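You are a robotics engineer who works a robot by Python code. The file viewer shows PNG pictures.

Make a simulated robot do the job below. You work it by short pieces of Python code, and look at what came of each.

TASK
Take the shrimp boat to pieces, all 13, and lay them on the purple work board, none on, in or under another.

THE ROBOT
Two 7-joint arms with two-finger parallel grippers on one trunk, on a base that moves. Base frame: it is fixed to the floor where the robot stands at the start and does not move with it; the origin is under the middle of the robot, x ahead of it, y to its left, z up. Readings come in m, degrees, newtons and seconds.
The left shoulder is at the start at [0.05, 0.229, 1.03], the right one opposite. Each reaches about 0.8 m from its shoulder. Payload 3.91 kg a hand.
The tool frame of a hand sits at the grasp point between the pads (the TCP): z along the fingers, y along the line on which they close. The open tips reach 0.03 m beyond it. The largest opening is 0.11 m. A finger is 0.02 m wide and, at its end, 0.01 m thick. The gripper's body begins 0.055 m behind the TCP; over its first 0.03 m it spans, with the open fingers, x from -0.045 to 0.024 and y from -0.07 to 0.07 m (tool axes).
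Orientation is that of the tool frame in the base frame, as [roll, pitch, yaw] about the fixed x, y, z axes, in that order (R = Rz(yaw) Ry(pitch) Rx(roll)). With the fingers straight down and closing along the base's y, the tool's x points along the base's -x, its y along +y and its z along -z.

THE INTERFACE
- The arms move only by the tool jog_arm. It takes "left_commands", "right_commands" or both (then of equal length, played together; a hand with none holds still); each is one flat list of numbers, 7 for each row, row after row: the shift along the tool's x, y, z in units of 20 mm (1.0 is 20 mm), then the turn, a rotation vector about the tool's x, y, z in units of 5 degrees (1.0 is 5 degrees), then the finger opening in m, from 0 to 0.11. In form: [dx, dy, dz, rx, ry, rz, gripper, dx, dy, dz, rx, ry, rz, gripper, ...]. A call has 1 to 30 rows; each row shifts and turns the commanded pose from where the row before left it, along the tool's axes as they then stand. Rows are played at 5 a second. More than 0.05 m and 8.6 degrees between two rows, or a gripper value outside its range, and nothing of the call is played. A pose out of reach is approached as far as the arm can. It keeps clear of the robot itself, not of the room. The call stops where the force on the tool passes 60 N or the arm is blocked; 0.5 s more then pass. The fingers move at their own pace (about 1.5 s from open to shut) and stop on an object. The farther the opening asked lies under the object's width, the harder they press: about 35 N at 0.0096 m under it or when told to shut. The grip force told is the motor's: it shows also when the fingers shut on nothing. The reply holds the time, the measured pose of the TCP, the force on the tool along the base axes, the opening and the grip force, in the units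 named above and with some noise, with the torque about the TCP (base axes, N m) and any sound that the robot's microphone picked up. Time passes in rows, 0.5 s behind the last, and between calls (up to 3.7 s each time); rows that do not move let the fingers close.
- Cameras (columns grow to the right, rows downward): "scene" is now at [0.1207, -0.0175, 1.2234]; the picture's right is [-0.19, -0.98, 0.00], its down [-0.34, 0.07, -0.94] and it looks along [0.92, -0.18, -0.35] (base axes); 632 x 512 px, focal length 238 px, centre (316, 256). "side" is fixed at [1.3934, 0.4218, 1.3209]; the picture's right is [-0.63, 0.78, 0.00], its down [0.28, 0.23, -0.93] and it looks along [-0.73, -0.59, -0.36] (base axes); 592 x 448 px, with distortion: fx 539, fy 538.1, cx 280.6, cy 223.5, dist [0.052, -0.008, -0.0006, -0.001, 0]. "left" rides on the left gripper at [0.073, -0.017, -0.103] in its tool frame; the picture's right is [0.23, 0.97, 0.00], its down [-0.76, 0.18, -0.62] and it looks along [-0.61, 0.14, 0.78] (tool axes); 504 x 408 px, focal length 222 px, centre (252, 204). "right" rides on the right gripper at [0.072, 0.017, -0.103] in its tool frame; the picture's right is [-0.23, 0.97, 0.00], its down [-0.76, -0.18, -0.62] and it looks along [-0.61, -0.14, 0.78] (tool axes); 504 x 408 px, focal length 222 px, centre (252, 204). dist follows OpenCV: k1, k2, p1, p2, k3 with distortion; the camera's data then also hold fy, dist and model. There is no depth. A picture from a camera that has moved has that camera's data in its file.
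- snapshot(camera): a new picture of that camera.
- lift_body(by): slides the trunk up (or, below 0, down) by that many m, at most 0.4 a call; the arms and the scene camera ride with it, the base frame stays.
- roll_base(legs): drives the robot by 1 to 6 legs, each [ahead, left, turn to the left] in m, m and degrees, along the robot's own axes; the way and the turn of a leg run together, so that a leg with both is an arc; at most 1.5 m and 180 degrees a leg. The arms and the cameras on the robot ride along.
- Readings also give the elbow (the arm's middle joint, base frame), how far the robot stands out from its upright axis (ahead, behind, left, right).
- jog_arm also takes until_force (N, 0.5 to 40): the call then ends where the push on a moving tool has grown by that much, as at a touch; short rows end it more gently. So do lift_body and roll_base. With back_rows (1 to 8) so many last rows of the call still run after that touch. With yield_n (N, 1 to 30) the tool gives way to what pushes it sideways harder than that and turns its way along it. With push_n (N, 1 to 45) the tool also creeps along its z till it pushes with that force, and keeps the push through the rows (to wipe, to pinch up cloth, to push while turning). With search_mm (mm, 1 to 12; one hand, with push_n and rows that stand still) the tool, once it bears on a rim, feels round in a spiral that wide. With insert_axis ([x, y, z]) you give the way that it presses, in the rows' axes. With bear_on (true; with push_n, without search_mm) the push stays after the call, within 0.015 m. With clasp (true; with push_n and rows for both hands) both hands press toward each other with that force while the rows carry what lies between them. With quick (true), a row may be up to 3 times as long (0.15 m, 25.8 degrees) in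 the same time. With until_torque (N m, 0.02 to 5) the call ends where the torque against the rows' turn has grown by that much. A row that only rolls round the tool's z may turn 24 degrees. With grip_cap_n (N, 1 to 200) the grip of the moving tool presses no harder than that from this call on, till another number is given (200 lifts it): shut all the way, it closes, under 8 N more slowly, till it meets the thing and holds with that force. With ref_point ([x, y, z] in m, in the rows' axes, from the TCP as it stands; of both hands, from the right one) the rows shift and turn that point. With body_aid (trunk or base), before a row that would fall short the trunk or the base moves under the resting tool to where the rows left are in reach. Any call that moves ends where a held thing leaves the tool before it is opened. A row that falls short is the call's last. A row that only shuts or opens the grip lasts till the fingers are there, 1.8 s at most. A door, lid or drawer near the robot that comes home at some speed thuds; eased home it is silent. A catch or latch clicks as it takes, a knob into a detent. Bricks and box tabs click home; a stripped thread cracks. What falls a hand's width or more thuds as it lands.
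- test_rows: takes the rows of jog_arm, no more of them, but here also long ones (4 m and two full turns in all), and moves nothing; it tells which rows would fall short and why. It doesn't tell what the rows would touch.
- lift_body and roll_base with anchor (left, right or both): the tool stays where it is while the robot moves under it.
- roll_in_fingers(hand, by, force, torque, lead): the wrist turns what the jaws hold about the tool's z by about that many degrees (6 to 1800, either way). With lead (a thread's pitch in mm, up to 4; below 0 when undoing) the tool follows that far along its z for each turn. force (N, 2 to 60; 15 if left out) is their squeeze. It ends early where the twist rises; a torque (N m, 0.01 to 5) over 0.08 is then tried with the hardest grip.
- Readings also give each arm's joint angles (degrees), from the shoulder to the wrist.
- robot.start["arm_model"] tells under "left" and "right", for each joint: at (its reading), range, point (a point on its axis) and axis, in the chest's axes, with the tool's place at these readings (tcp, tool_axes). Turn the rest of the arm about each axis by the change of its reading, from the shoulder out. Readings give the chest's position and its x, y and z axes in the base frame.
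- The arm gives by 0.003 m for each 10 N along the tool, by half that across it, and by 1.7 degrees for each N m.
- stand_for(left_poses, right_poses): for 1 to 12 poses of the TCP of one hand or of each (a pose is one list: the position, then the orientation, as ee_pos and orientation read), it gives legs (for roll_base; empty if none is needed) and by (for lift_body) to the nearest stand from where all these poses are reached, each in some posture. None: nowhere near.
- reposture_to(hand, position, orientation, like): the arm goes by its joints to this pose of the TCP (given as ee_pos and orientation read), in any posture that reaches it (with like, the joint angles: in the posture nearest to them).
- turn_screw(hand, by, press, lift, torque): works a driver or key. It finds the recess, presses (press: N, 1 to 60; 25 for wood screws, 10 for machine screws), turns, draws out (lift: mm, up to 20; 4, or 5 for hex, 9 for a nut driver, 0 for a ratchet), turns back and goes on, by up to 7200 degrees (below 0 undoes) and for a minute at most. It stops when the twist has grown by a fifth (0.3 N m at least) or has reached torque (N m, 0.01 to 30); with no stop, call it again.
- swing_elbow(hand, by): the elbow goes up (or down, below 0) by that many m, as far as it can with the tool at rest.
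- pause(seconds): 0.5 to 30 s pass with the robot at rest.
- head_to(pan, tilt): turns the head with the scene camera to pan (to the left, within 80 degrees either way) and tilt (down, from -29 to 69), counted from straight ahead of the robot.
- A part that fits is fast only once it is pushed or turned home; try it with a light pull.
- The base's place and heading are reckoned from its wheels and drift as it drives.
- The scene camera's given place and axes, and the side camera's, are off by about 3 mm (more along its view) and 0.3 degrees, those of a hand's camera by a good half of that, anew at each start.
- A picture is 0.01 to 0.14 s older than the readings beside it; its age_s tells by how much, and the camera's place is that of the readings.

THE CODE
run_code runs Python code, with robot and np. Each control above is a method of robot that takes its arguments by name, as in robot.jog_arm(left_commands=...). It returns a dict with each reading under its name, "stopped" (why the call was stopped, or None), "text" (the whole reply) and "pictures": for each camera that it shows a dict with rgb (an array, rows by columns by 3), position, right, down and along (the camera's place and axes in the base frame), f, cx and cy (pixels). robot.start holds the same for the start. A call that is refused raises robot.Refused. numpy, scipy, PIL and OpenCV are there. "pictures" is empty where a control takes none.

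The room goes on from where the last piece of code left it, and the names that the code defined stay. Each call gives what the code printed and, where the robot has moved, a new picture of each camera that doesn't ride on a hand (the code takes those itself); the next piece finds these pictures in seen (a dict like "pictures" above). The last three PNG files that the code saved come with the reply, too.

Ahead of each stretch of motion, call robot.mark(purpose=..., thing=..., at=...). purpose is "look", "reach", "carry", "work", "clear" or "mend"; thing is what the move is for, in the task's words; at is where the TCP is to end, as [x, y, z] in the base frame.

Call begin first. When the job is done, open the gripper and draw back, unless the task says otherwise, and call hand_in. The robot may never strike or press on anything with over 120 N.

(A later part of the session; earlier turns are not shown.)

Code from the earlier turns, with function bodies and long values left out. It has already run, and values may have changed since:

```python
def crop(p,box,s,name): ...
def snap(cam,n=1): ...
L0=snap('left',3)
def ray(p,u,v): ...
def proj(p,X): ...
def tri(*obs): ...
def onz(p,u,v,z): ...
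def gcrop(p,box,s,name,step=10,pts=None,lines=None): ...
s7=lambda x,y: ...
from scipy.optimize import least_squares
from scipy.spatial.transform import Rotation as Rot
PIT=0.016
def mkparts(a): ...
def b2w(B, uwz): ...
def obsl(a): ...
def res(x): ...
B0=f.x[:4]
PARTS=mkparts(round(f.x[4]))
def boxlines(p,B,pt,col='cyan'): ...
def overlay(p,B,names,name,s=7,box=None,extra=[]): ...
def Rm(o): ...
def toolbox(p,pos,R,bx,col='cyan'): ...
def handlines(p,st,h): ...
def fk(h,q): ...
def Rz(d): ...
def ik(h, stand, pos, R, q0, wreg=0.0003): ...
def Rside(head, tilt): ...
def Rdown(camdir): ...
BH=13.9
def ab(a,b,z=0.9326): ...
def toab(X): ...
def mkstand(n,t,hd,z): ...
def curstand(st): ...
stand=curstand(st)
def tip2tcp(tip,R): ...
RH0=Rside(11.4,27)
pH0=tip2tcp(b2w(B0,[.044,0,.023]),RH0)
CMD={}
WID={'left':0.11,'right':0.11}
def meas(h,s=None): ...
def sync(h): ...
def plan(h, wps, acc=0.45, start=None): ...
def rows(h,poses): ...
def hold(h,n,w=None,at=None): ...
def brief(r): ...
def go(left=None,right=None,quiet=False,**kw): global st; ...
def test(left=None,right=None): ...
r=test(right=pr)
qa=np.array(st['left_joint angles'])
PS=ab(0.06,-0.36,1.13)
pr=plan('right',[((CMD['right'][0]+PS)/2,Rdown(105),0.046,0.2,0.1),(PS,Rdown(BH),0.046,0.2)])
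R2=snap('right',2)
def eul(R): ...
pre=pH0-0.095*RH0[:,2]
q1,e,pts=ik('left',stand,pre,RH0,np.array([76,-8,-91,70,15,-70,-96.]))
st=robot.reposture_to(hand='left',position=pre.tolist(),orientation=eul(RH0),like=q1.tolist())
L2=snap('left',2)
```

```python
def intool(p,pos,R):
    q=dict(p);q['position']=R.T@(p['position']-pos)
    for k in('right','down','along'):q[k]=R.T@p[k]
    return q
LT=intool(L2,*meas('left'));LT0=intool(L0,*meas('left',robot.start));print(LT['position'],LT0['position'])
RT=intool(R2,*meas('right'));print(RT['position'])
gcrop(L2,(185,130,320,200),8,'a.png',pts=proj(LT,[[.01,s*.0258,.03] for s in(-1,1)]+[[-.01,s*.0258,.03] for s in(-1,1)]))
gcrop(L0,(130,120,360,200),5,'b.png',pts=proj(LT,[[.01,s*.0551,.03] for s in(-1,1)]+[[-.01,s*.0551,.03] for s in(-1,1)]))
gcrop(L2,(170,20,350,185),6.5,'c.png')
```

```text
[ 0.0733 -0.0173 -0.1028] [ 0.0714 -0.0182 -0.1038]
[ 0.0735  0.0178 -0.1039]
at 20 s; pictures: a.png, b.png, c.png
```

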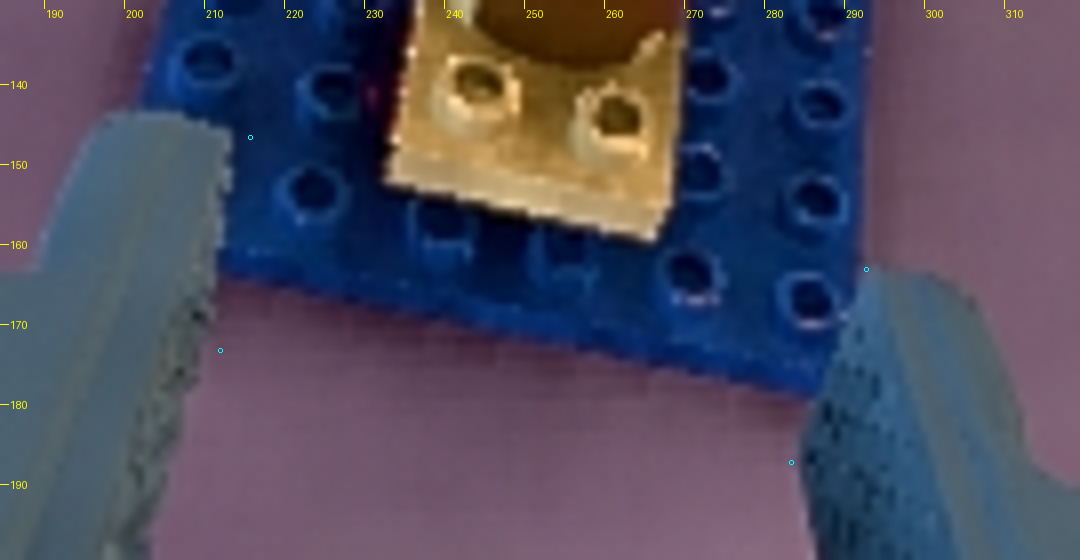

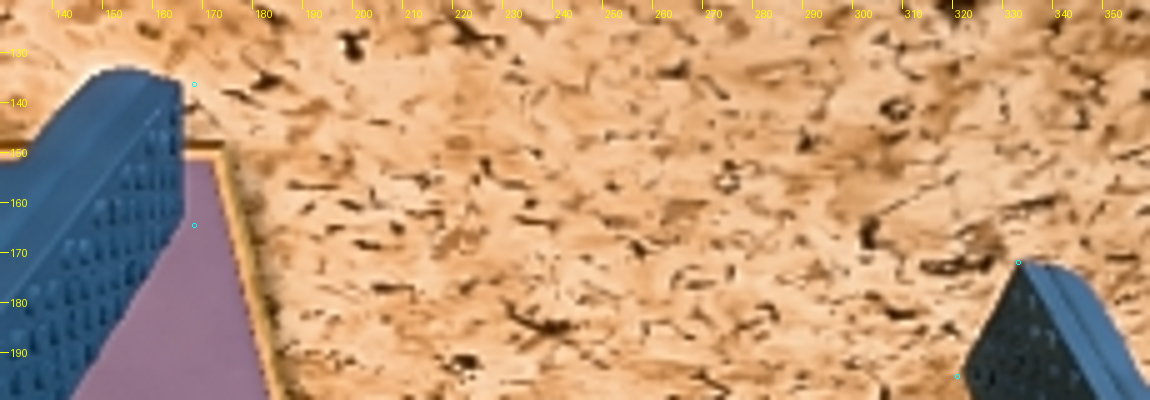

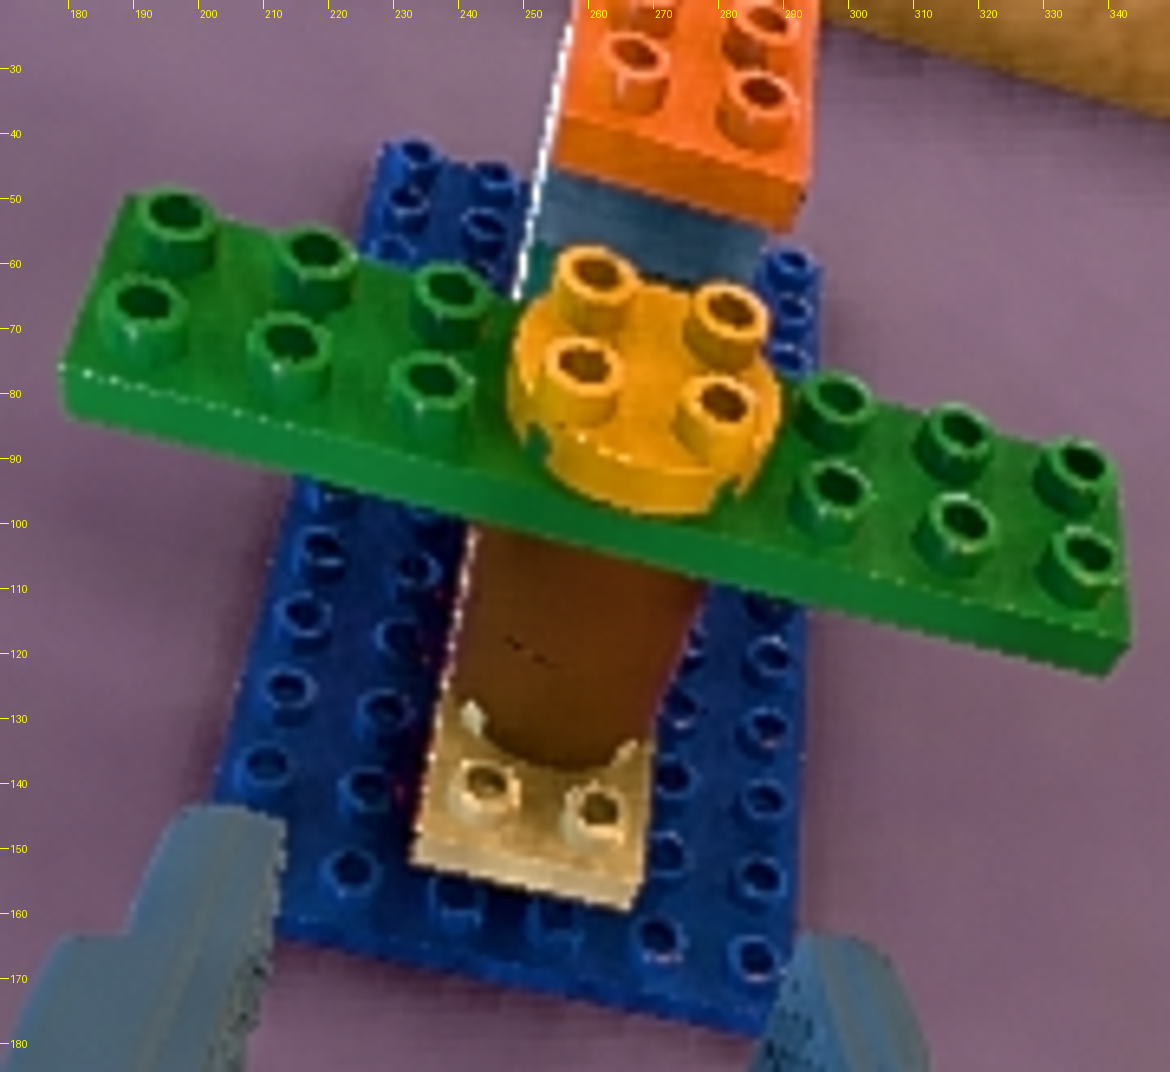

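```python
zt=lambda n:PARTS[n][5]
studs=[('green',1.5,3.5,143,298),('green',1.5,2.5,290,339),('green',1.5,1.5,432,377),('green',1.5,-1.5,838,484),('green',1.5,-2.5,963,517),('green',1.5,-3.5,1085,549),
('green',2.5,3.5,177,210),('green',2.5,2.5,315,250),('green',2.5,1.5,449,286),('green',2.5,-1.5,838,396),('green',2.5,-2.5,960,429),('green',2.5,-3.5,1079,462),
('yellow',1.5,.5,585,361),('yellow',1.5,-.5,722,401),('yellow',2.5,.5,595,270),('yellow',2.5,-.5,727,307),('tan',.5,.5,485,781),('tan',.5,-.5,599,809),
('blue',.5,1.5,352,869),('blue',.5,-1.5,657,936),('blue',.5,-2.5,762,958),('blue',1.5,2.5,265,762),('blue',1.5,-2.5,760,877),('blue',11.5,2.5,416,154),('blue',11.5,-2.5,793,263),('orange',4.5,.5,636,53),('orange',4.5,-.5,762,92)]
corn=[(1,4,.0768,60,366),(1,4,.0704,66,412),(1,-4,.0768,1131,645),(1,-4,.0704,1106,678),(0,1,.0256,411,863),(0,-1,.0256,632,910),(4,1,.0832,553,165),(4,-1,.0832,792,232)]
def res(x):
    r=[]
    for n,u,w,a,b in studs: r+=list(proj(L2,b2w(x,[u*PIT,w*PIT,zt(n)+x[4]]))[0]-[a/6.5+169.5,b/6.5+19.5])
    for u,w,z,a,b in corn: r+=list(proj(L2,b2w(x,[u*PIT,w*PIT,z]))[0]-[a/6.5+169.5,b/6.5+19.5])
    return np.array(r)
f=least_squares(res,np.r_[B0,.004]);print(f.x,B0,f.fun.round(1))
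B1=f.x[:4];HS=f.x[4]
# board edge from the right camera
for uv in[(51.5,191),(200,164),(352,132)]: print(toab(onz(R2,*uv,0.931)))
print('sheet foot',toab(onz(R2,329,125,.933)),toab(onz(R2,315,0,.933)))
```

```text
[ 0.7363 -0.0914  0.9318 11.2425  0.004 ] [ 0.7362 -0.0893  0.9326 11.4201] [ 0.4  0.3  0.2 -0.   0.2  0.  -0.3  0.2  0.1  0.4  0.4  0.6  0.   0.1  0.2 -0.1  0.5  0.2  0.1 -0.2  0.2 -0.1  0.2 -0.  -0.1  0.3  0.2 -0.   0.4  0.2  0.6
  0.3  0.1 -0.  -0.  -0.3  0.2 -0.1  0.2 -0.2 -1.  -0.3  0.4  0.1 -0.  -0.4  0.1 -0.6  0.  -0.5 -0.2 -0.  -0.1 -0.1 -0.6 -0.6 -0.7  0.3  0.4 -0.4 -0.3  0.4
 -0.1 -0.3 -0.3 -0.1 -1.3 -0.2 -0.2  0.6]
[-0.0007  0.0004]
[-0.0092 -0.2604]
[-0.01   -0.4835]
sheet foot [ 0.0079 -0.4522] [ 0.1381 -0.4406]
at 20 s; pictures: none, as the robot has not moved
```

```python
RH0=Rside(B1[3],27);pH0=tip2tcp(b2w(B1,[.044,0,.0235]),RH0)
robot.mark(purpose='reach',thing='shrimp boat',at=pH0.tolist())
pl=plan('left',[(pH0-0.03*RH0[:,2],RH0,0.046,0.12,0.02),(pH0,RH0,0.046,0.06)])
go(left=pl+hold('left',1,0.02,pl[-1]))
L3=snap('left');overlay(L3,B1,['blue','tan','red1'],'a.png',s=4)
```

```text
l [ 0.7541 -0.0881  0.9693] [-179.9, -62.6, 10.9] F [-0.1, -0.6, -0.8] M [-0.04, -0.02, -0.03] w 0.0313 34.7 q [ 75 -17 -91  45  15 -57 -99] el [0.37 0.08 1.1 ]
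r [ 0.6901 -0.3363  1.1292] [-179.7, 0.2, 14.1] F [1.2, 0.5, 0.3] M [0.02, -0.02, -0.01] w 0.0465 0.1 q [ 128   49 -125   75  -66   93   22] el [ 0.44 -0.5   1.3 ]
time: 22.0 | left joints allow a turn about the tool's z of: [90.0, -140.0] | stops so far: 1 | chest z 1.1764
at 22 s; pictures: scene, side, a.png
```

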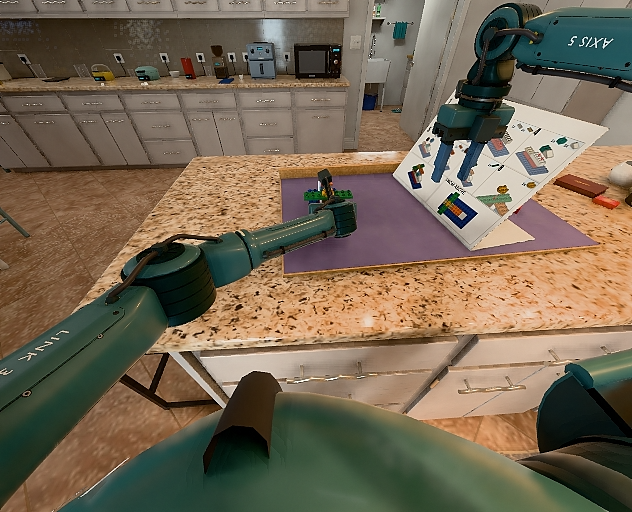

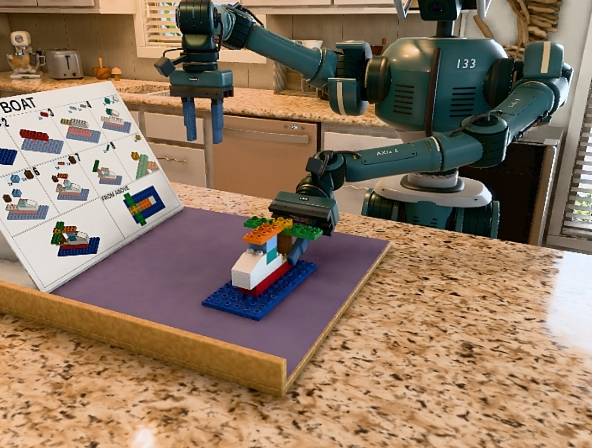

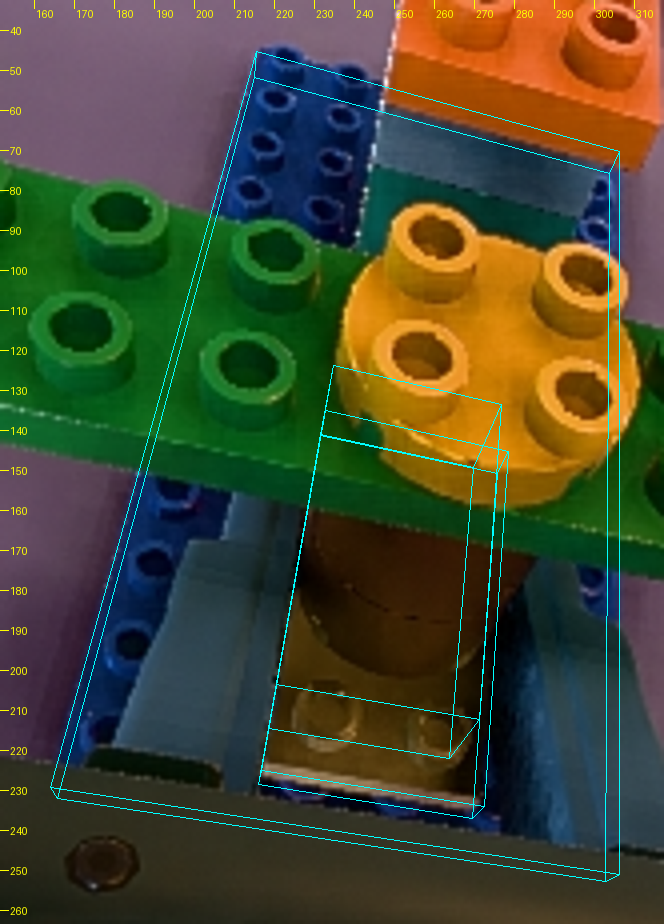

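```python
BH=13.2
Bw=np.r_[ab(0.061,-0.016,B1[2]),BH-90]
RH1=Rside(Bw[3],27);pH1=tip2tcp(b2w(Bw,[.044,0,.0235]),RH1)
up=np.array([0,0,1.])
pl=plan('left',[(pH0+.03*up,RH0,.02,.08,.015),(pH1+.03*up,RH1,.02,.12,.012),(pH1+.005*up,RH1,.02,.05)])
test(left=pl);print(pH1)
```

```text
24 rows: every row is in reach
[ 0.6136 -0.0216  0.969 ]
at 22 s; pictures: scene, side
```

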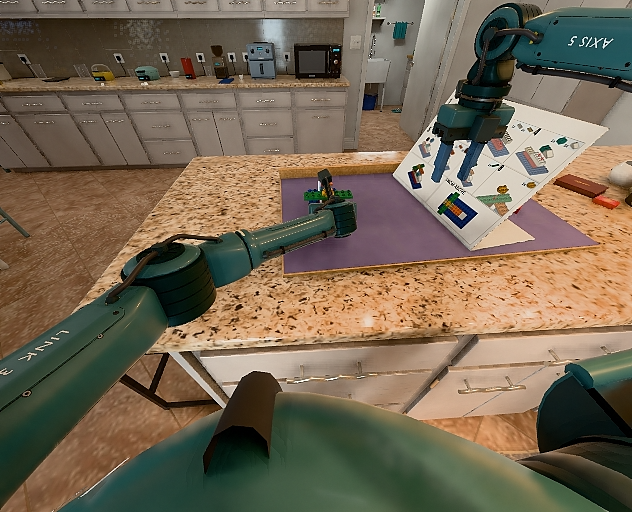

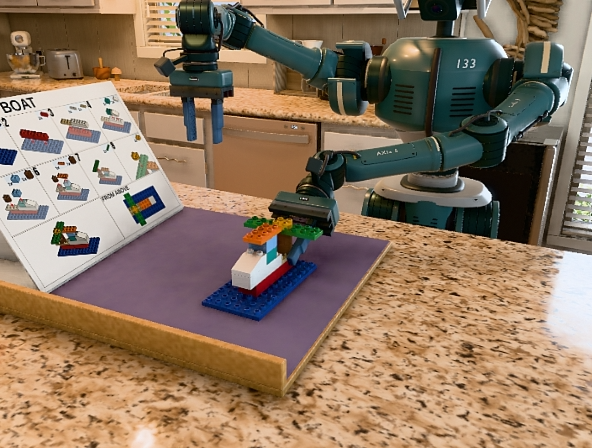

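```python
robot.mark(purpose='carry',thing='shrimp boat',at=pH1.tolist())
go(left=plan('left',[(pH0+.008*up,RH0,.02,.025)]),until_force=7)
if not st['stopped']:
    pl=plan('left',[(pH0+.03*up,RH0,.02,.08,.011),(pH1+.03*up,RH1,.02,.12,.011),(pH1+.007*up,RH1,.02,.05)])
    go(left=pl)
    L4=snap('left');overlay(L4,Bw+[0,0,.007,0],['blue','tan','green','orange'],'a.png',s=3)
```

```text
l [ 0.7544 -0.0864  0.9781] [-180.0, -62.6, 11.1] F [-0.2, 0.2, -0.6] M [-0.01, 0.08, 0.01] w 0.0313 35.2 q [  76  -17  -90   46   16  -58 -100] el [0.37 0.08 1.1 ]
r [ 0.6903 -0.3363  1.1291] [-179.7, 0.3, 14.1] F [-0.2, -0.3, 0.2] M [-0.02, 0.0, 0.0] w 0.0465 0.1 q [ 128   49 -125   75  -66   93   22] el [ 0.44 -0.5   1.3 ]
time: 22.9 | left joints allow a turn about the tool's z of: [90.0, -140.0] | stops so far: 1 | chest z 1.1764
l [ 0.6137 -0.021   0.9766] [179.7, -63.0, -76.7] F [0.3, -0.3, -1.3] M [0.08, 0.02, 0.01] w 0.0313 34.5 q [ 100   13 -134   69   22   44 -110] el [0.34 0.24 1.22]
r [ 0.6905 -0.3362  1.129 ] [-179.7, 0.2, 14.1] F [-0.1, 0.6, 0.7] M [-0.05, 0.0, 0.02] w 0.0465 0.0 q [ 128   49 -125   75  -66   92   22] el [ 0.44 -0.5   1.3 ]
time: 28.0 | left joints allow a turn about the tool's z of: [100.0, -290.0] | stops so far: 1 | chest z 1.1768
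at 28 s; pictures: scene, side, a.png
```

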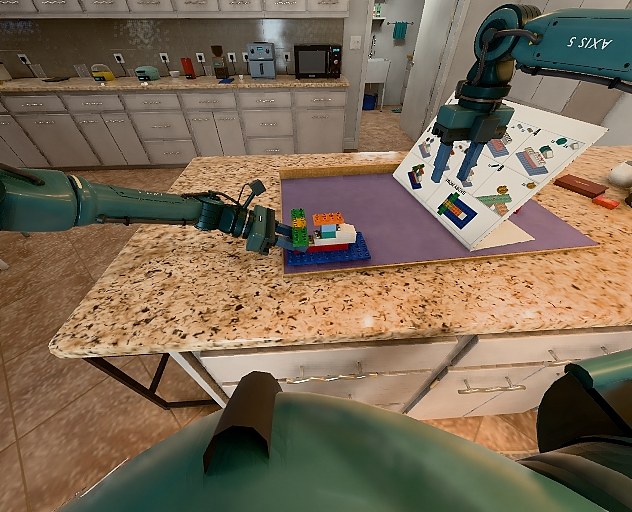

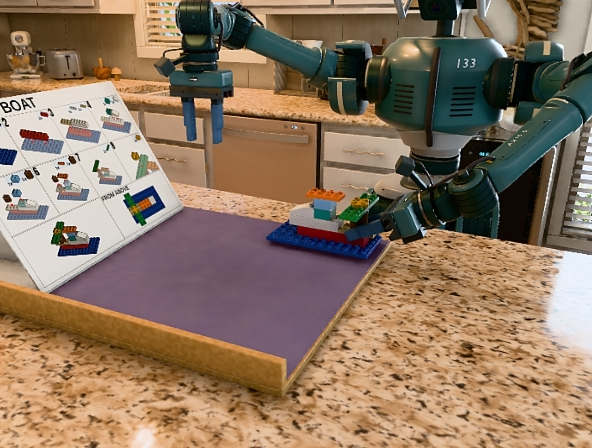

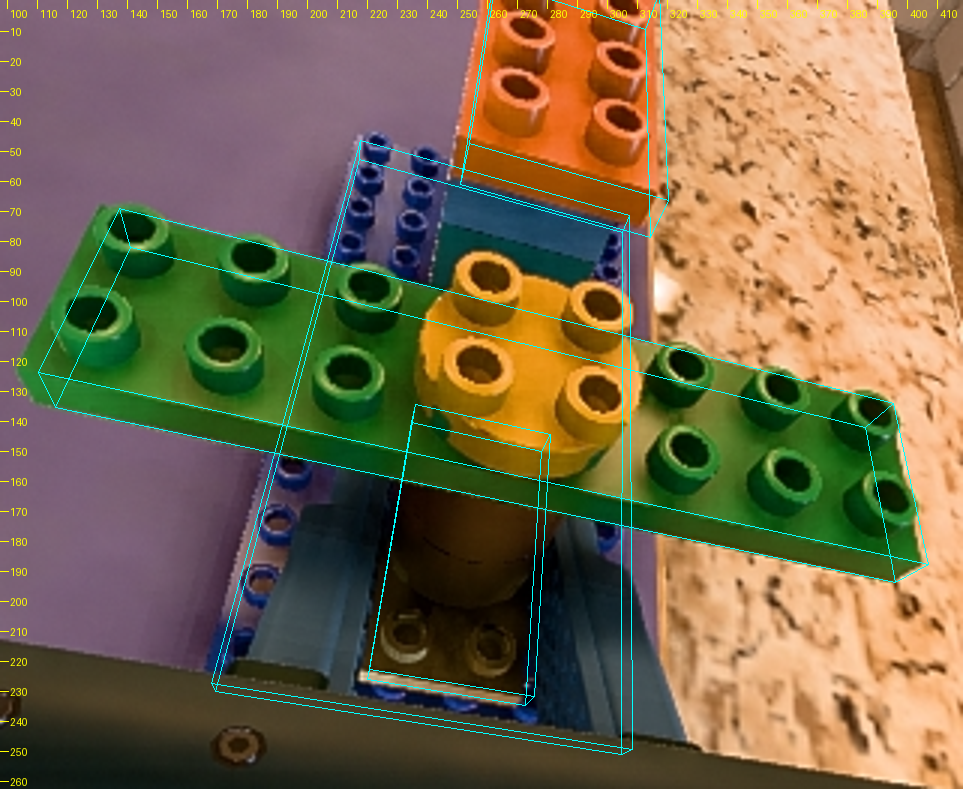

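```python
go(left=plan('left',[(pH1-.002*up,RH1,.02,.015)]),until_force=4)
S2=snap('side',2);C3=snap('scene',2)
overlay(S2,Bw,['blue','tan','green','orange'],'a.png',s=7);overlay(C3,Bw,['blue','tan','green','orange'],'b.png',s=9)
```

```text
l [ 0.6141 -0.0213  0.969 ] [-179.9, -63.1, -77.1] F [-1.1, -0.8, 1.8] M [0.18, -0.03, 0.06] w 0.0313 34.8 q [  96   15 -128   68   13   43 -106] el [0.34 0.25 1.2 ]
r [ 0.6902 -0.3363  1.129 ] [-179.7, 0.2, 14.1] F [0.4, 0.0, 0.1] M [-0.02, -0.01, -0.02] w 0.0465 0.2 q [ 128   49 -125   75  -66   92   22] el [ 0.44 -0.5   1.3 ]
time: 29.1 | left joints allow a turn about the tool's z of: [100.0, -290.0] | stops so far: 1 | chest z 1.1769
at 29 s; pictures: scene, side, a.png, b.png
```

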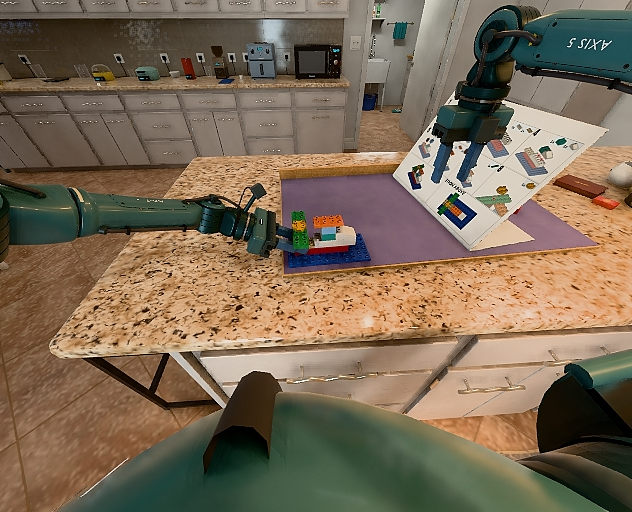

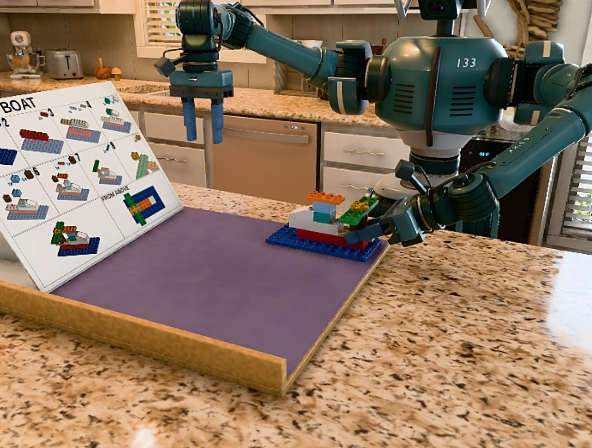

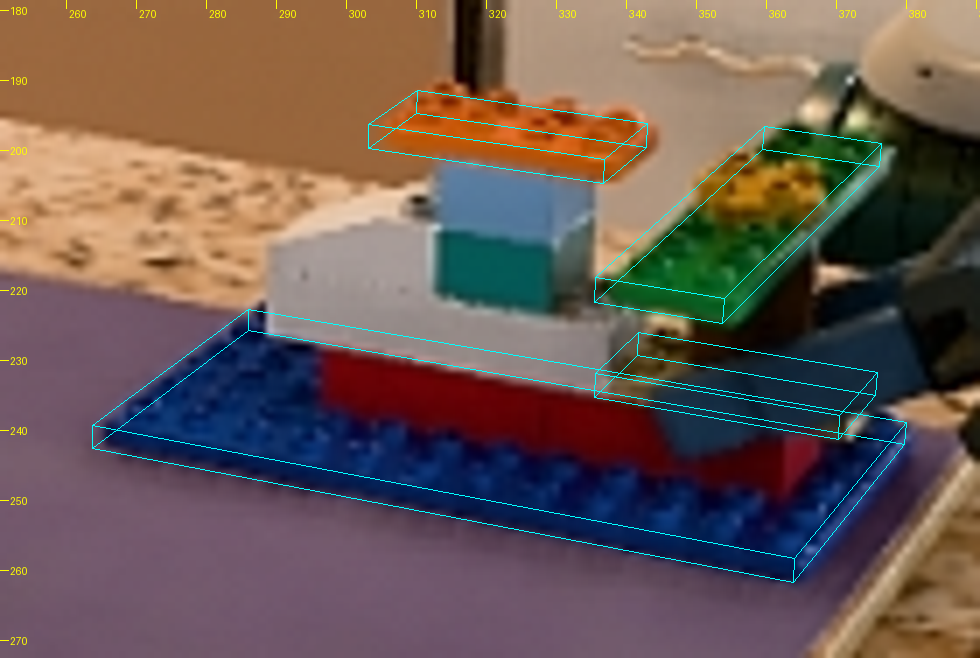

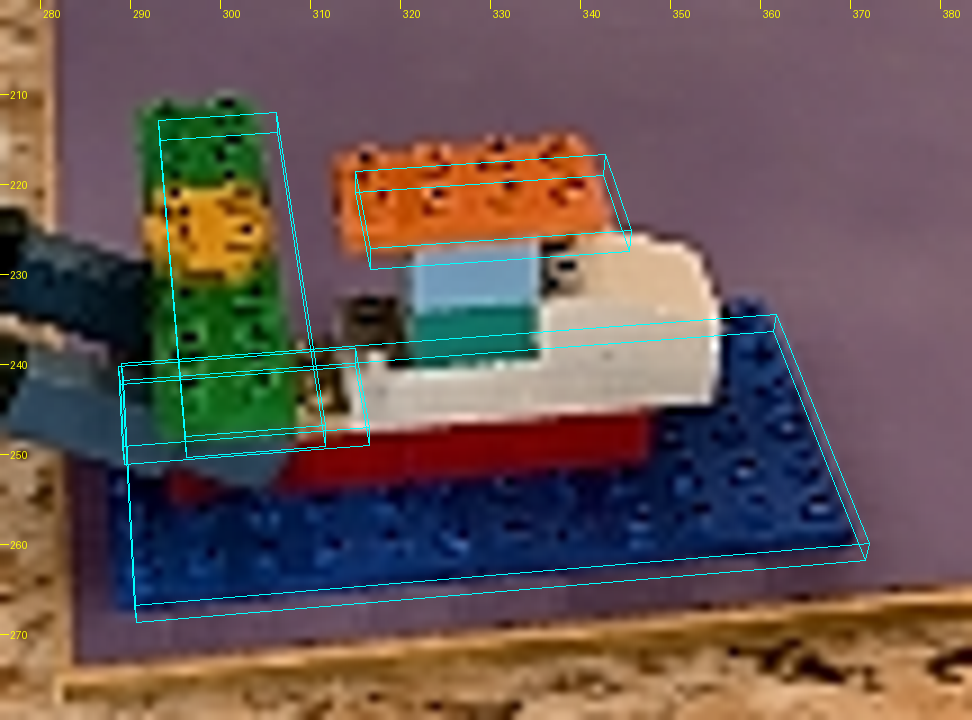

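```python
B=Bw.copy()
def Hp(u,z,tilt,w=0):
    R=Rside(B[3],tilt);return tip2tcp(b2w(B,np.array([u,w,z])/1000),R),R
POFF=np.zeros(3)
def Pp(u,z,cam,w=0):
    R=Rdown(B[3]+cam);return tip2tcp(b2w(B,np.array([u,w,z])/1000),R)+POFF,R
pl=hold('left',1,0.040)+plan('left',[(*Hp(-6,50,25),.07,.12,.015),(*Hp(-4,104,15),.07,.14,.015),(*Hp(35,99,15),.07,.1)])
pr=plan('right',[(*Pp(32,135,90),.044,.16)])
pr=hold('right',max(0,len(pl)-len(pr)+1))+pr
test(left=pl,right=pr)
robot.mark(purpose='reach',thing='yellow round plate of the shrimp boat',at=Pp(32,78,90)[0].tolist())
go(left=pl,right=pr)
L5=snap('left',2);R5=snap('right',2)
overlay(L5,B,['blue','green','orange','yellow'],'a.png',s=4);overlay(R5,B,['blue','green','orange','yellow','white'],'b.png',s=4)
```

```text
12 rows: every row is in reach
l [ 0.6117 -0.0103  1.0389] [178.9, -75.0, -76.1] F [0.0, -0.6, -0.6] M [0.01, 0.0, 0.03] w 0.0701 0.1 q [  97   22 -120   72   17   48 -108] el [0.32 0.28 1.2 ]
r [ 0.617  -0.0372  1.0963] [-179.9, 0.3, 13.1] F [-0.3, 0.3, -0.2] M [-0.01, -0.01, 0.01] w 0.0437 0.0 q [ 117   13 -116   70  -58   84   53] el [ 0.48 -0.3   1.31]
time: 32.0 | left joints allow a turn about the tool's z of: [100.0, -290.0] | right joints allow a turn about the tool's z of: [130.0, -230.0] | stops so far: 1 | chest z 1.176
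at 32 s; pictures: scene, side, a.png, b.png
```

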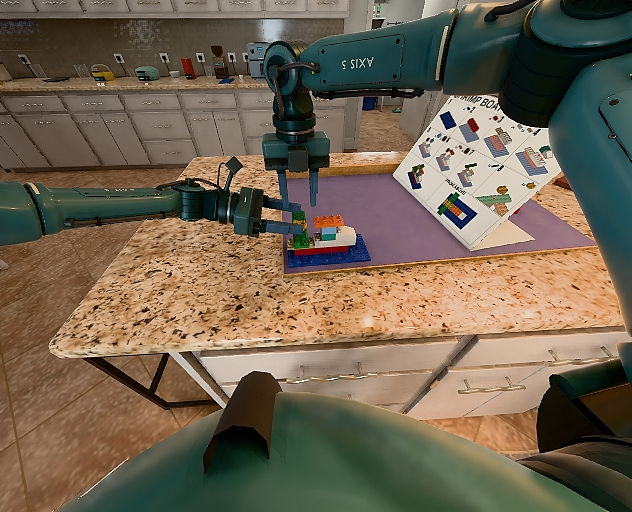

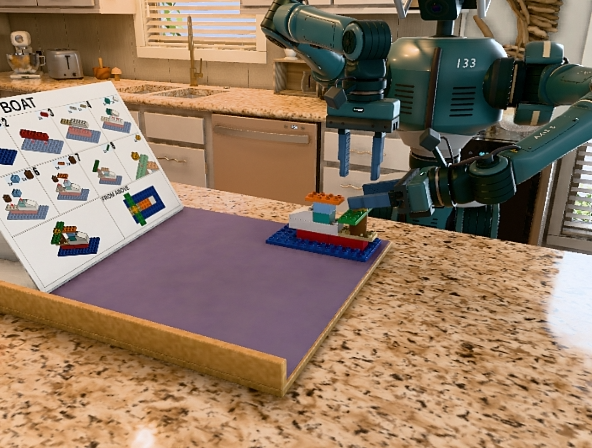

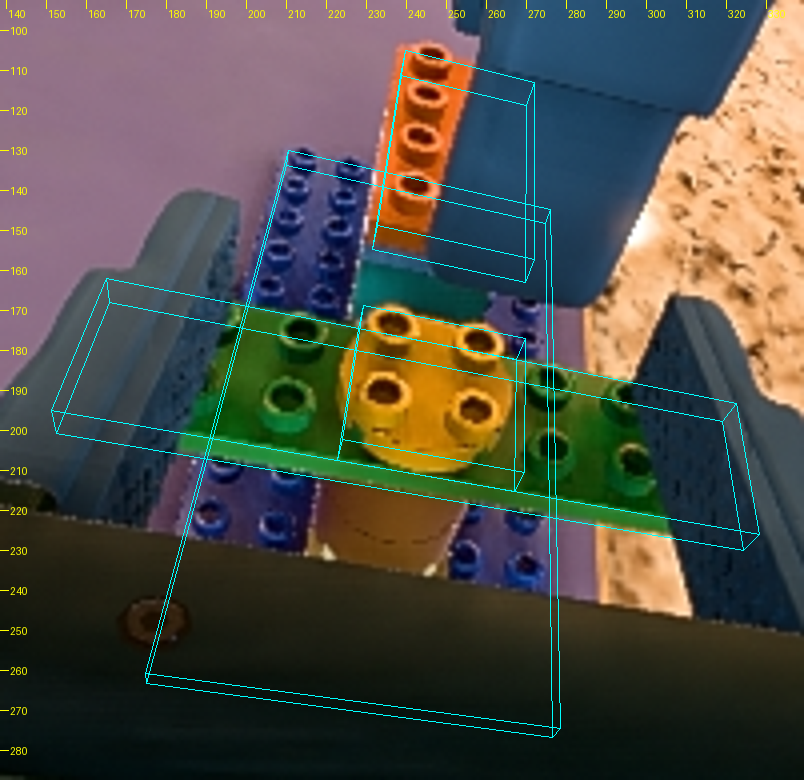

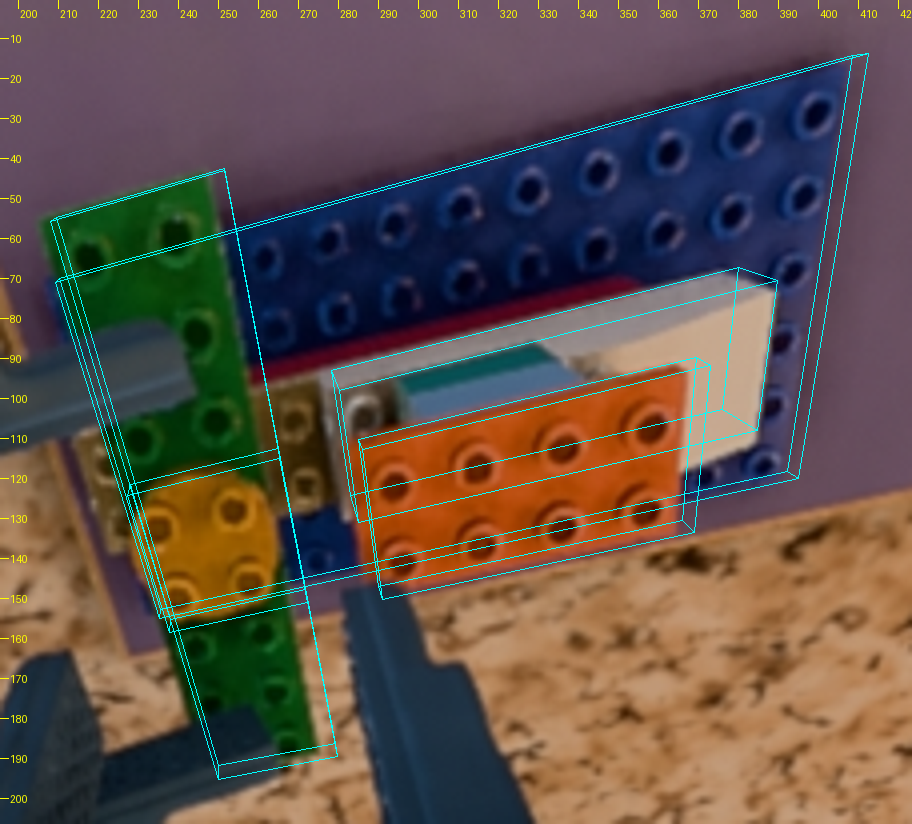

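```python
from scipy.ndimage import map_coordinates,gaussian_filter
from scipy.optimize import minimize
def studlist(names):
    o=[]
    for n,us,ws in names: o+=[(u*PIT,w*PIT,zt(n)+0.004) for u in us for w in ws]
    return np.array(o)
def fitstuds(p,B,X,free=(0,1,2,3),name=None,s=4):
    g=np.log(gaussian_filter(p['rgb'].astype(float).max(2),0.5)+10)
    an=np.linspace(0,2*np.pi,12,endpoint=False);c=np.stack([np.cos(an),np.sin(an),0*an],1)
    ring=(X[:,None]+c*.004).reshape(-1,3);hole=(X[:,None]+np.r_[c*.0022,c*.001]).reshape(-1,3);cen=X.mean(0)*[1,1,0]
    def mk(x):
        d=np.zeros(4);d[list(free)]=x;b=np.array(B,float);b[3]+=d[3]
        b[:3]+=b2w(B,cen)-b2w(b,cen)+d[:3]/1000;return b
    def cost(x):
        b=mk(x);sm=lambda Y:map_coordinates(g,proj(p,b2w(b,Y))[:,::-1].T,order=1,mode='nearest').mean()
        return sm(hole)-sm(ring)
    best=min((np.r_[a,b,np.zeros(len(free)-2)] for a in np.arange(-5,5.1,1) for b in np.arange(-5,5.1,1)),key=cost)
    f=minimize(cost,best,method='Nelder-Mead',options=dict(initial_simplex=np.r_[[best],best+np.eye(len(free))*.8],xatol=.01,fatol=1e-5))
    b=mk(f.x);d=Rz(B[3]).T@(b2w(b,cen)-b2w(B,cen))*1000
    print('fit',b,'shift u,w,z mm',d.round(1),'dhead',round(b[3]-B[3],2),'score',round(-f.fun,2))
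    if name:
        q=proj(p,b2w(b,X));H,W=g.shape
        gcrop(p,(max(0,int(q[:,0].min())-25),max(0,int(q[:,1].min())-25),min(W,int(q[:,0].max())+25),min(H,int(q[:,1].max())+25)),s,name,pts=q)
    return b
hs=lambda a,b:np.arange(a,b)+.5
XR=studlist([('blue',hs(3,12),[2.5]),('blue',hs(5,12),[1.5]),('orange',hs(4,8),[-.5,.5]),('yellow',hs(1,3),[-.5,.5]),('green',[2.5],[3.5,2.5,1.5,-1.5,-2.5]),('green',[1.5],[3.5,1.5])])
BR=fitstuds(R5,B,XR,name='a.png')
XL=studlist([('blue',hs(7,12),[2.5,1.5]),('orange',hs(4,8),[.5]),('yellow',hs(1,3),[-.5,.5]),('green',hs(1,3),[1.5,-1.5]),('green',[1.5],[-2.5]),('blue',[2.5],[2.5,1.5,-1.5,-2.5])])
BL=fitstuds(L5,B,XL,name='b.png',s=5)
RT=intool(R5,*meas('right'));print(RT['position'],intool(L5,*meas('left'))['position'])
w=st['right_width']/2
gcrop(R5,(185,130,330,220),7,'c.png',pts=proj(RT,[[x,s*w,.03] for s in(-1,1) for x in(.01,-.01)]))
```

```text
fit [  0.6099  -0.0013   0.9312 -77.2163] shift u,w,z mm [-3.2  0.4 -0.7] dhead -0.42 score 0.53
fit [  0.612   -0.0033   0.9338 -77.1435] shift u,w,z mm [-0.8  2.1  2. ] dhead -0.34 score 0.6
[ 0.0732  0.0167 -0.1034] [ 0.074  -0.0182 -0.1023]
at 32 s; pictures: a.png, b.png, c.png
```

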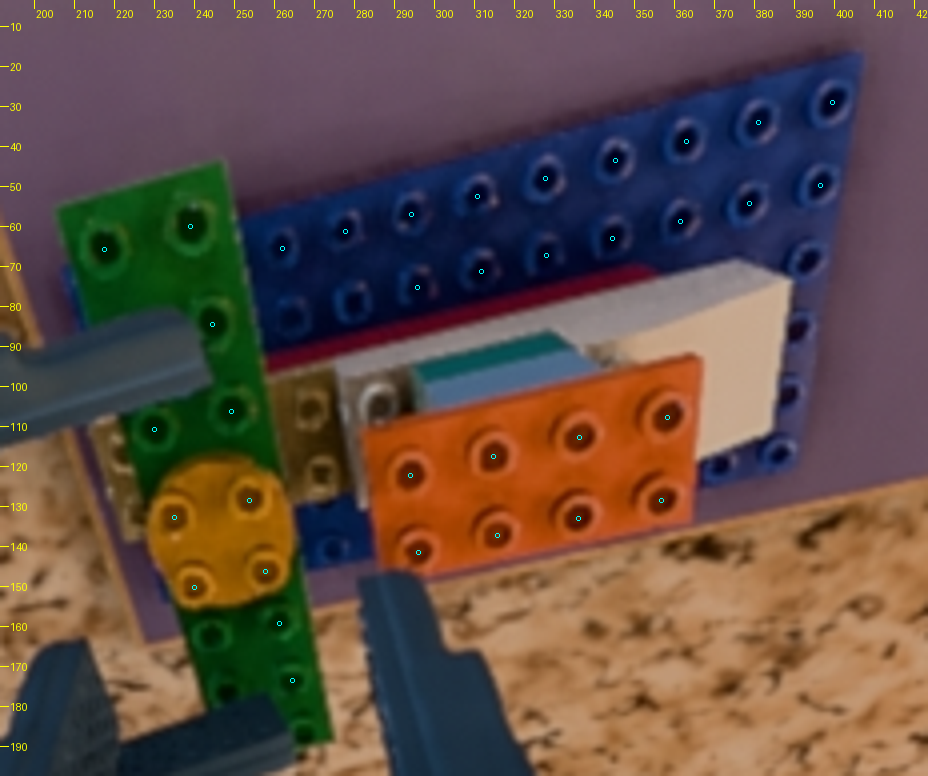

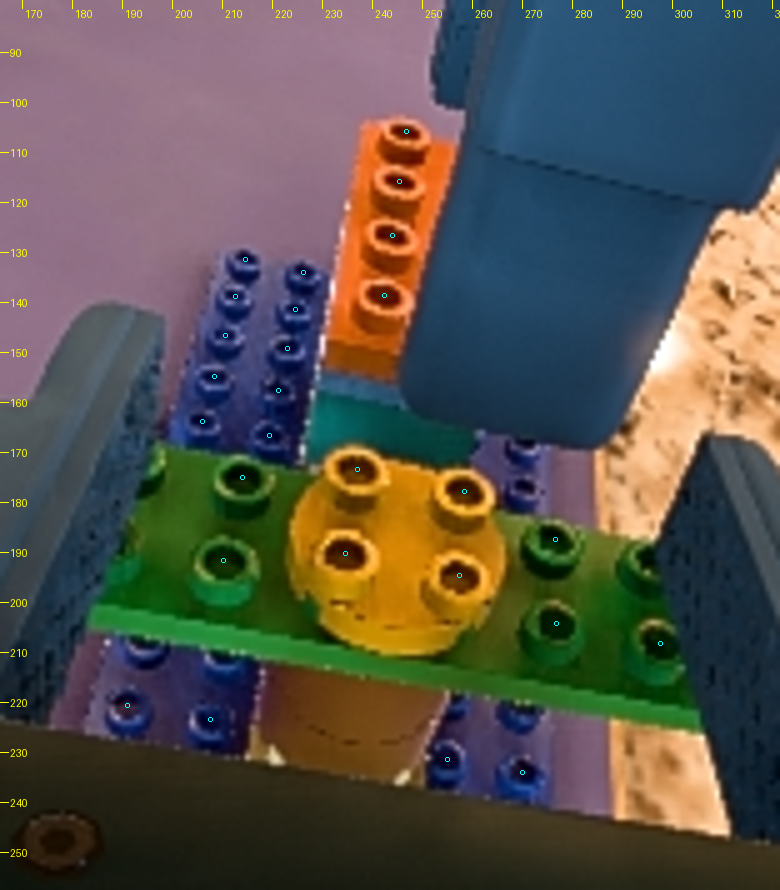

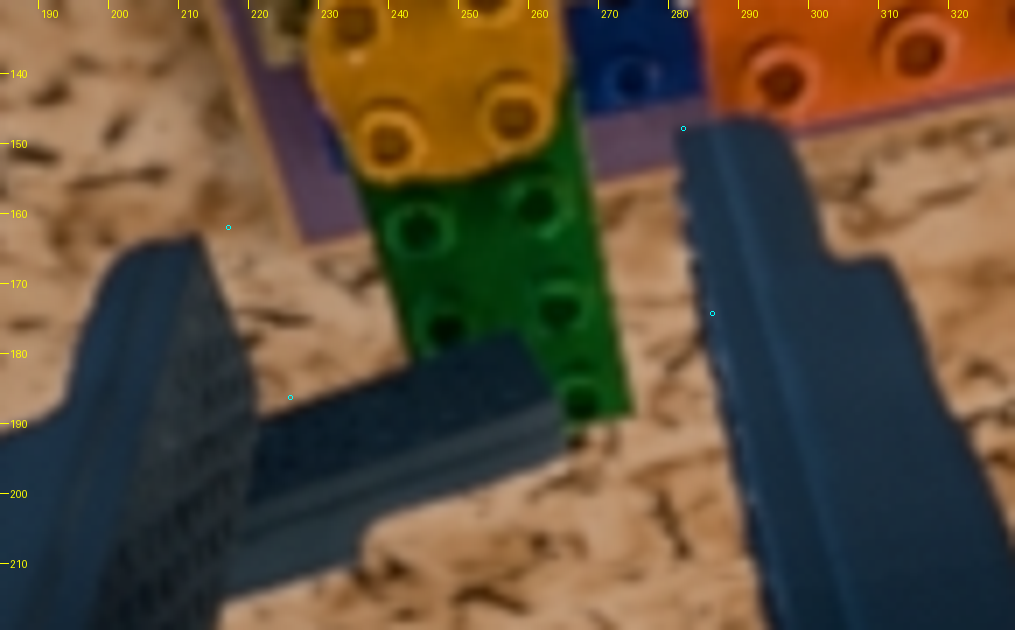

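```python
def hsnap(h,n=2):
    p=snap(h,n);R=meas(h)[1];p['position']=p['position']+R@{'left':[0,.0008,0],'right':[0,.00185,0]}[h];return p
def shiftB(du=0,dw=0,dz=0,dh=0,cu=60):
    global B
    c=b2w(B,[cu/1000+du/1000,dw/1000,dz/1000]);B=np.array(B);B[3]+=dh;B[:3]+=c-b2w(B,[cu/1000,0,0])
def inB(h,s=None):
    p,R=meas(h,s);return (Rz(B[3]).T@(p+.03*R[:,2]-B[:3])*1000).round(1)
def wr(h): 
    T=Rz(B[3]).T;return 'F(u,w,z)',(T@st[h+'_ft_force']).round(1),'M',(T@st[h+'_moment']).round(2)
shiftB(-1.1,.9,0,-.35)
robot.mark(purpose='work',thing='green plate of the shrimp boat (hold it down)',at=Hp(36,89,15)[0].tolist())
go(left=plan('left',[(*Hp(36,94,15),.07,.025),(*Hp(36,82,15),.07,.01)]),until_force=4)
print(inB('left'),wr('left'),inB('right'))
```

```text
STOPPED stopped in row 7 (left hand): the force on the tool changed by as much as was asked; the commanded pose now lies on the row's line, as far along as the tool got
l [ 0.6132 -0.0093  1.0284] [179.2, -75.1, -76.9] F [0.5, 0.0, 1.4] M [-0.02, -0.04, 0.0] w 0.0701 0.4 q [  95   21 -120   70   16   48 -109] el [0.32 0.28 1.19]
r [ 0.6171 -0.0374  1.0963] [-179.9, 0.3, 13.1] F [0.7, 0.4, 0.8] M [0.0, 0.0, -0.01] w 0.0437 0.0 q [ 117   13 -116   70  -58   84   53] el [ 0.48 -0.3   1.31]
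time: 34.0 | left joints allow a turn about the tool's z of: [100.0, -290.0] | stops so far: 1 | stopped in row 7 (left hand): the force on the tool changed by as much as was asked; the commanded pose now lies on the row's line, as far along as the tool got | chest z 1.1759
[35.3  0.9 88.8] ('F(u,w,z)', array([0.1, 0.5, 1.4]), 'M', array([ 0.03, -0.03,  0.  ])) [ 34.5  -1.4 134.5]
at 34 s; pictures: scene, side
```

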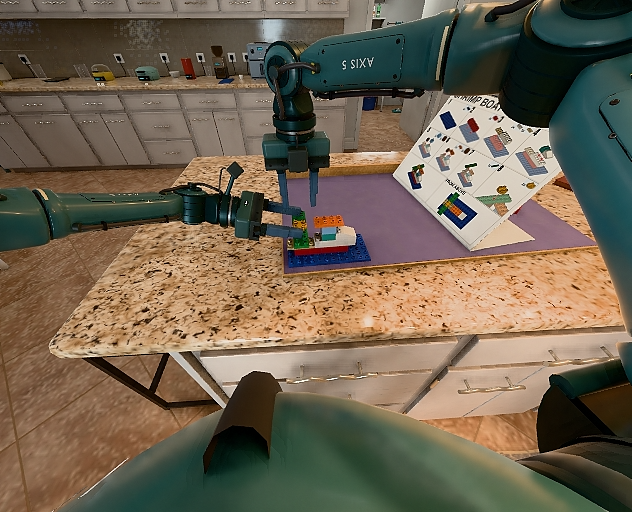

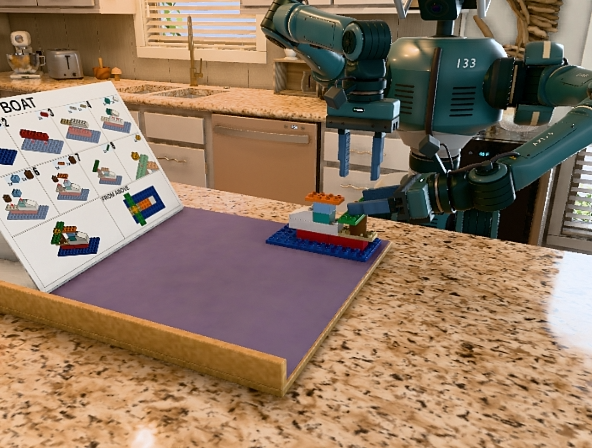

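```python
B[2]=0.9314
sync('right')
robot.mark(purpose='reach',thing='yellow round plate of the shrimp boat',at=Pp(32,78,90)[0].tolist())
pl=plan('left',[(CMD['left'][0]-.0028*up,CMD['left'][1],.07,.005)])
go(left=pl,right=plan('right',[(*Pp(32,97,90),.038,.08)]))
print(inB('left'),wr('left'),inB('right'))
R6=hsnap('right');BR=fitstuds(R6,B,studlist([('blue',hs(5,10),[2.5,1.5]),('orange',hs(5,8),[.5]),('yellow',hs(1,3),[-.5,.5]),('green',[2.5],[3.5,1.5]),('green',[1.5],[3.5,1.5])]),name='a.png')
```

```text
l [ 0.6131 -0.0091  1.0281] [179.8, -75.4, -77.6] F [-0.1, -0.8, 4.5] M [-0.09, -0.07, -0.01] w 0.0701 0.5 q [  95   21 -119   70   16   49 -109] el [0.32 0.28 1.19]
r [ 0.6159 -0.0331  1.0565] [179.9, -0.3, 13.1] F [-0.3, -0.1, 1.1] M [-0.02, 0.0, 0.0] w 0.0378 0.1 q [ 114   13 -117   72  -61   79   55] el [ 0.49 -0.3   1.3 ]
time: 35.2 | left joints allow a turn about the tool's z of: [100.0, -290.0] | right joints allow a turn about the tool's z of: [130.0, -230.0] | stops so far: 1 | chest z 1.176
[35.1  0.8 89.1] ('F(u,w,z)', array([ 0.8, -0.3,  4.5]), 'M', array([ 0.05, -0.1 , -0.01])) [30.2 -1.3 95.1]
fit [  0.6082  -0.0027   0.9302 -77.2416] shift u,w,z mm [-1.2 -2.4 -1.2] dhead -0.09 score 0.58
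at 35 s; pictures: scene, side, a.png
```

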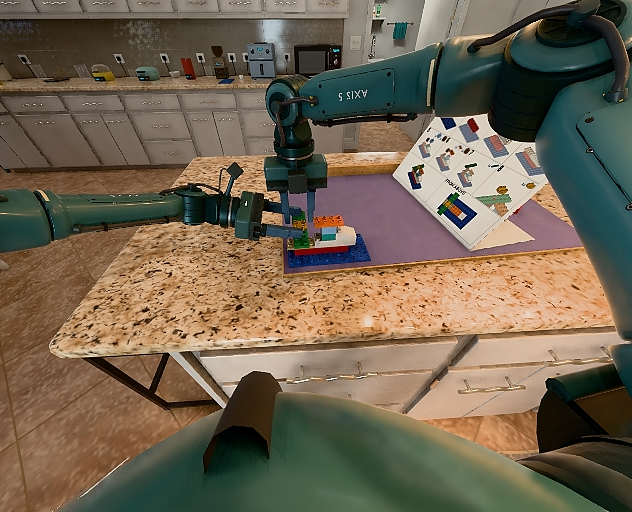

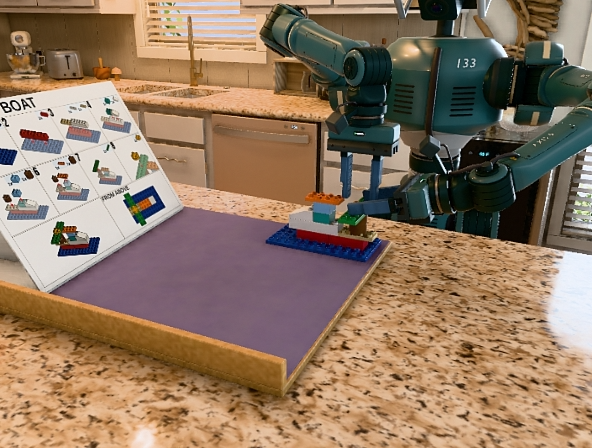

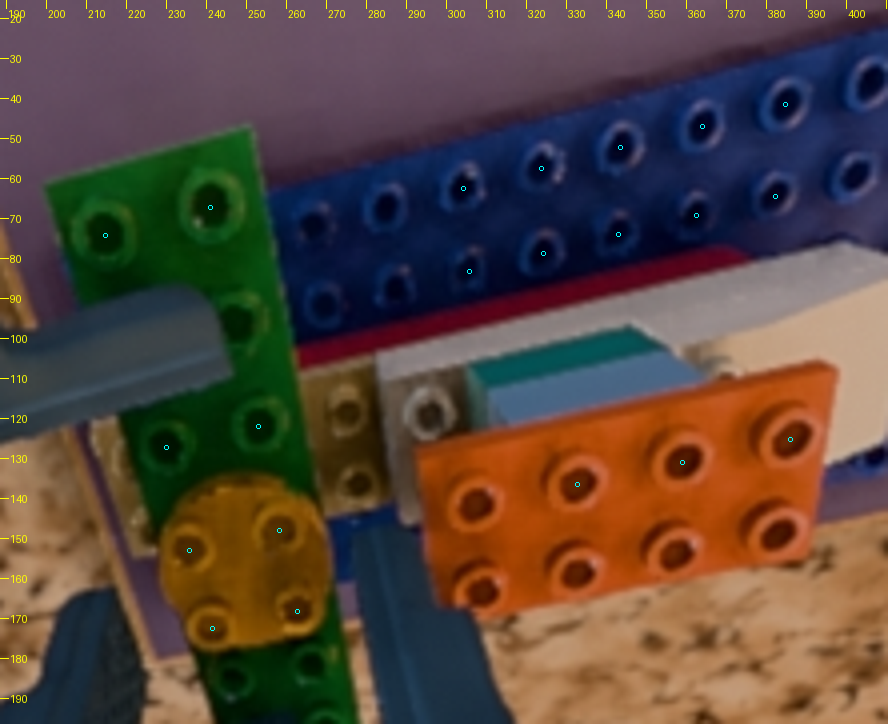

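```python
def rel(h,d): return CMD[h][0]+Rz(B[3])@np.array(d)/1000,CMD[h][1]
go(left=plan('left',[(*rel('left',[0,0,-4]),.07,.005)]),right=plan('right',[(*rel('right',[.4,-.5,-13]),.038,.04),(*rel('right',[.4,-.5,-17]),.038,.012)]))
print(inB('left'),wr('left'),inB('right'),wr('right'))
L7=hsnap('left');R7=hsnap('right');gcrop(L7,(170,110,330,260),6,'a.png');gcrop(R7,(170,100,330,230),6,'b.png')
```

```text
l [ 0.6139 -0.0104  1.0273] [-180.0, -75.8, -77.7] F [-1.5, 0.3, 11.6] M [-0.21, -0.09, -0.04] w 0.0701 0.1 q [  94   21 -119   69   16   49 -109] el [0.32 0.28 1.19]
r [ 0.6151 -0.0334  1.0409] [179.9, -0.3, 13.1] F [0.1, 0.6, -0.6] M [-0.01, 0.01, 0.03] w 0.0378 0.0 q [ 113   13 -118   73  -62   77   55] el [ 0.49 -0.3   1.29]
time: 36.6 | left joints allow a turn about the tool's z of: [100.0, -300.0] | right joints allow a turn about the tool's z of: [130.0, -230.0] | stops so far: 1 | chest z 1.1764
[36.6  1.4 88.5] ('F(u,w,z)', array([-0.6, -1.4, 11.6]), 'M', array([ 0.04, -0.22, -0.04])) [30.3 -2.2 79.5] ('F(u,w,z)', array([-0.6,  0.2, -0.6]), 'M', array([-0.01, -0.01,  0.03]))
at 37 s; pictures: scene, side, a.png, b.png
```

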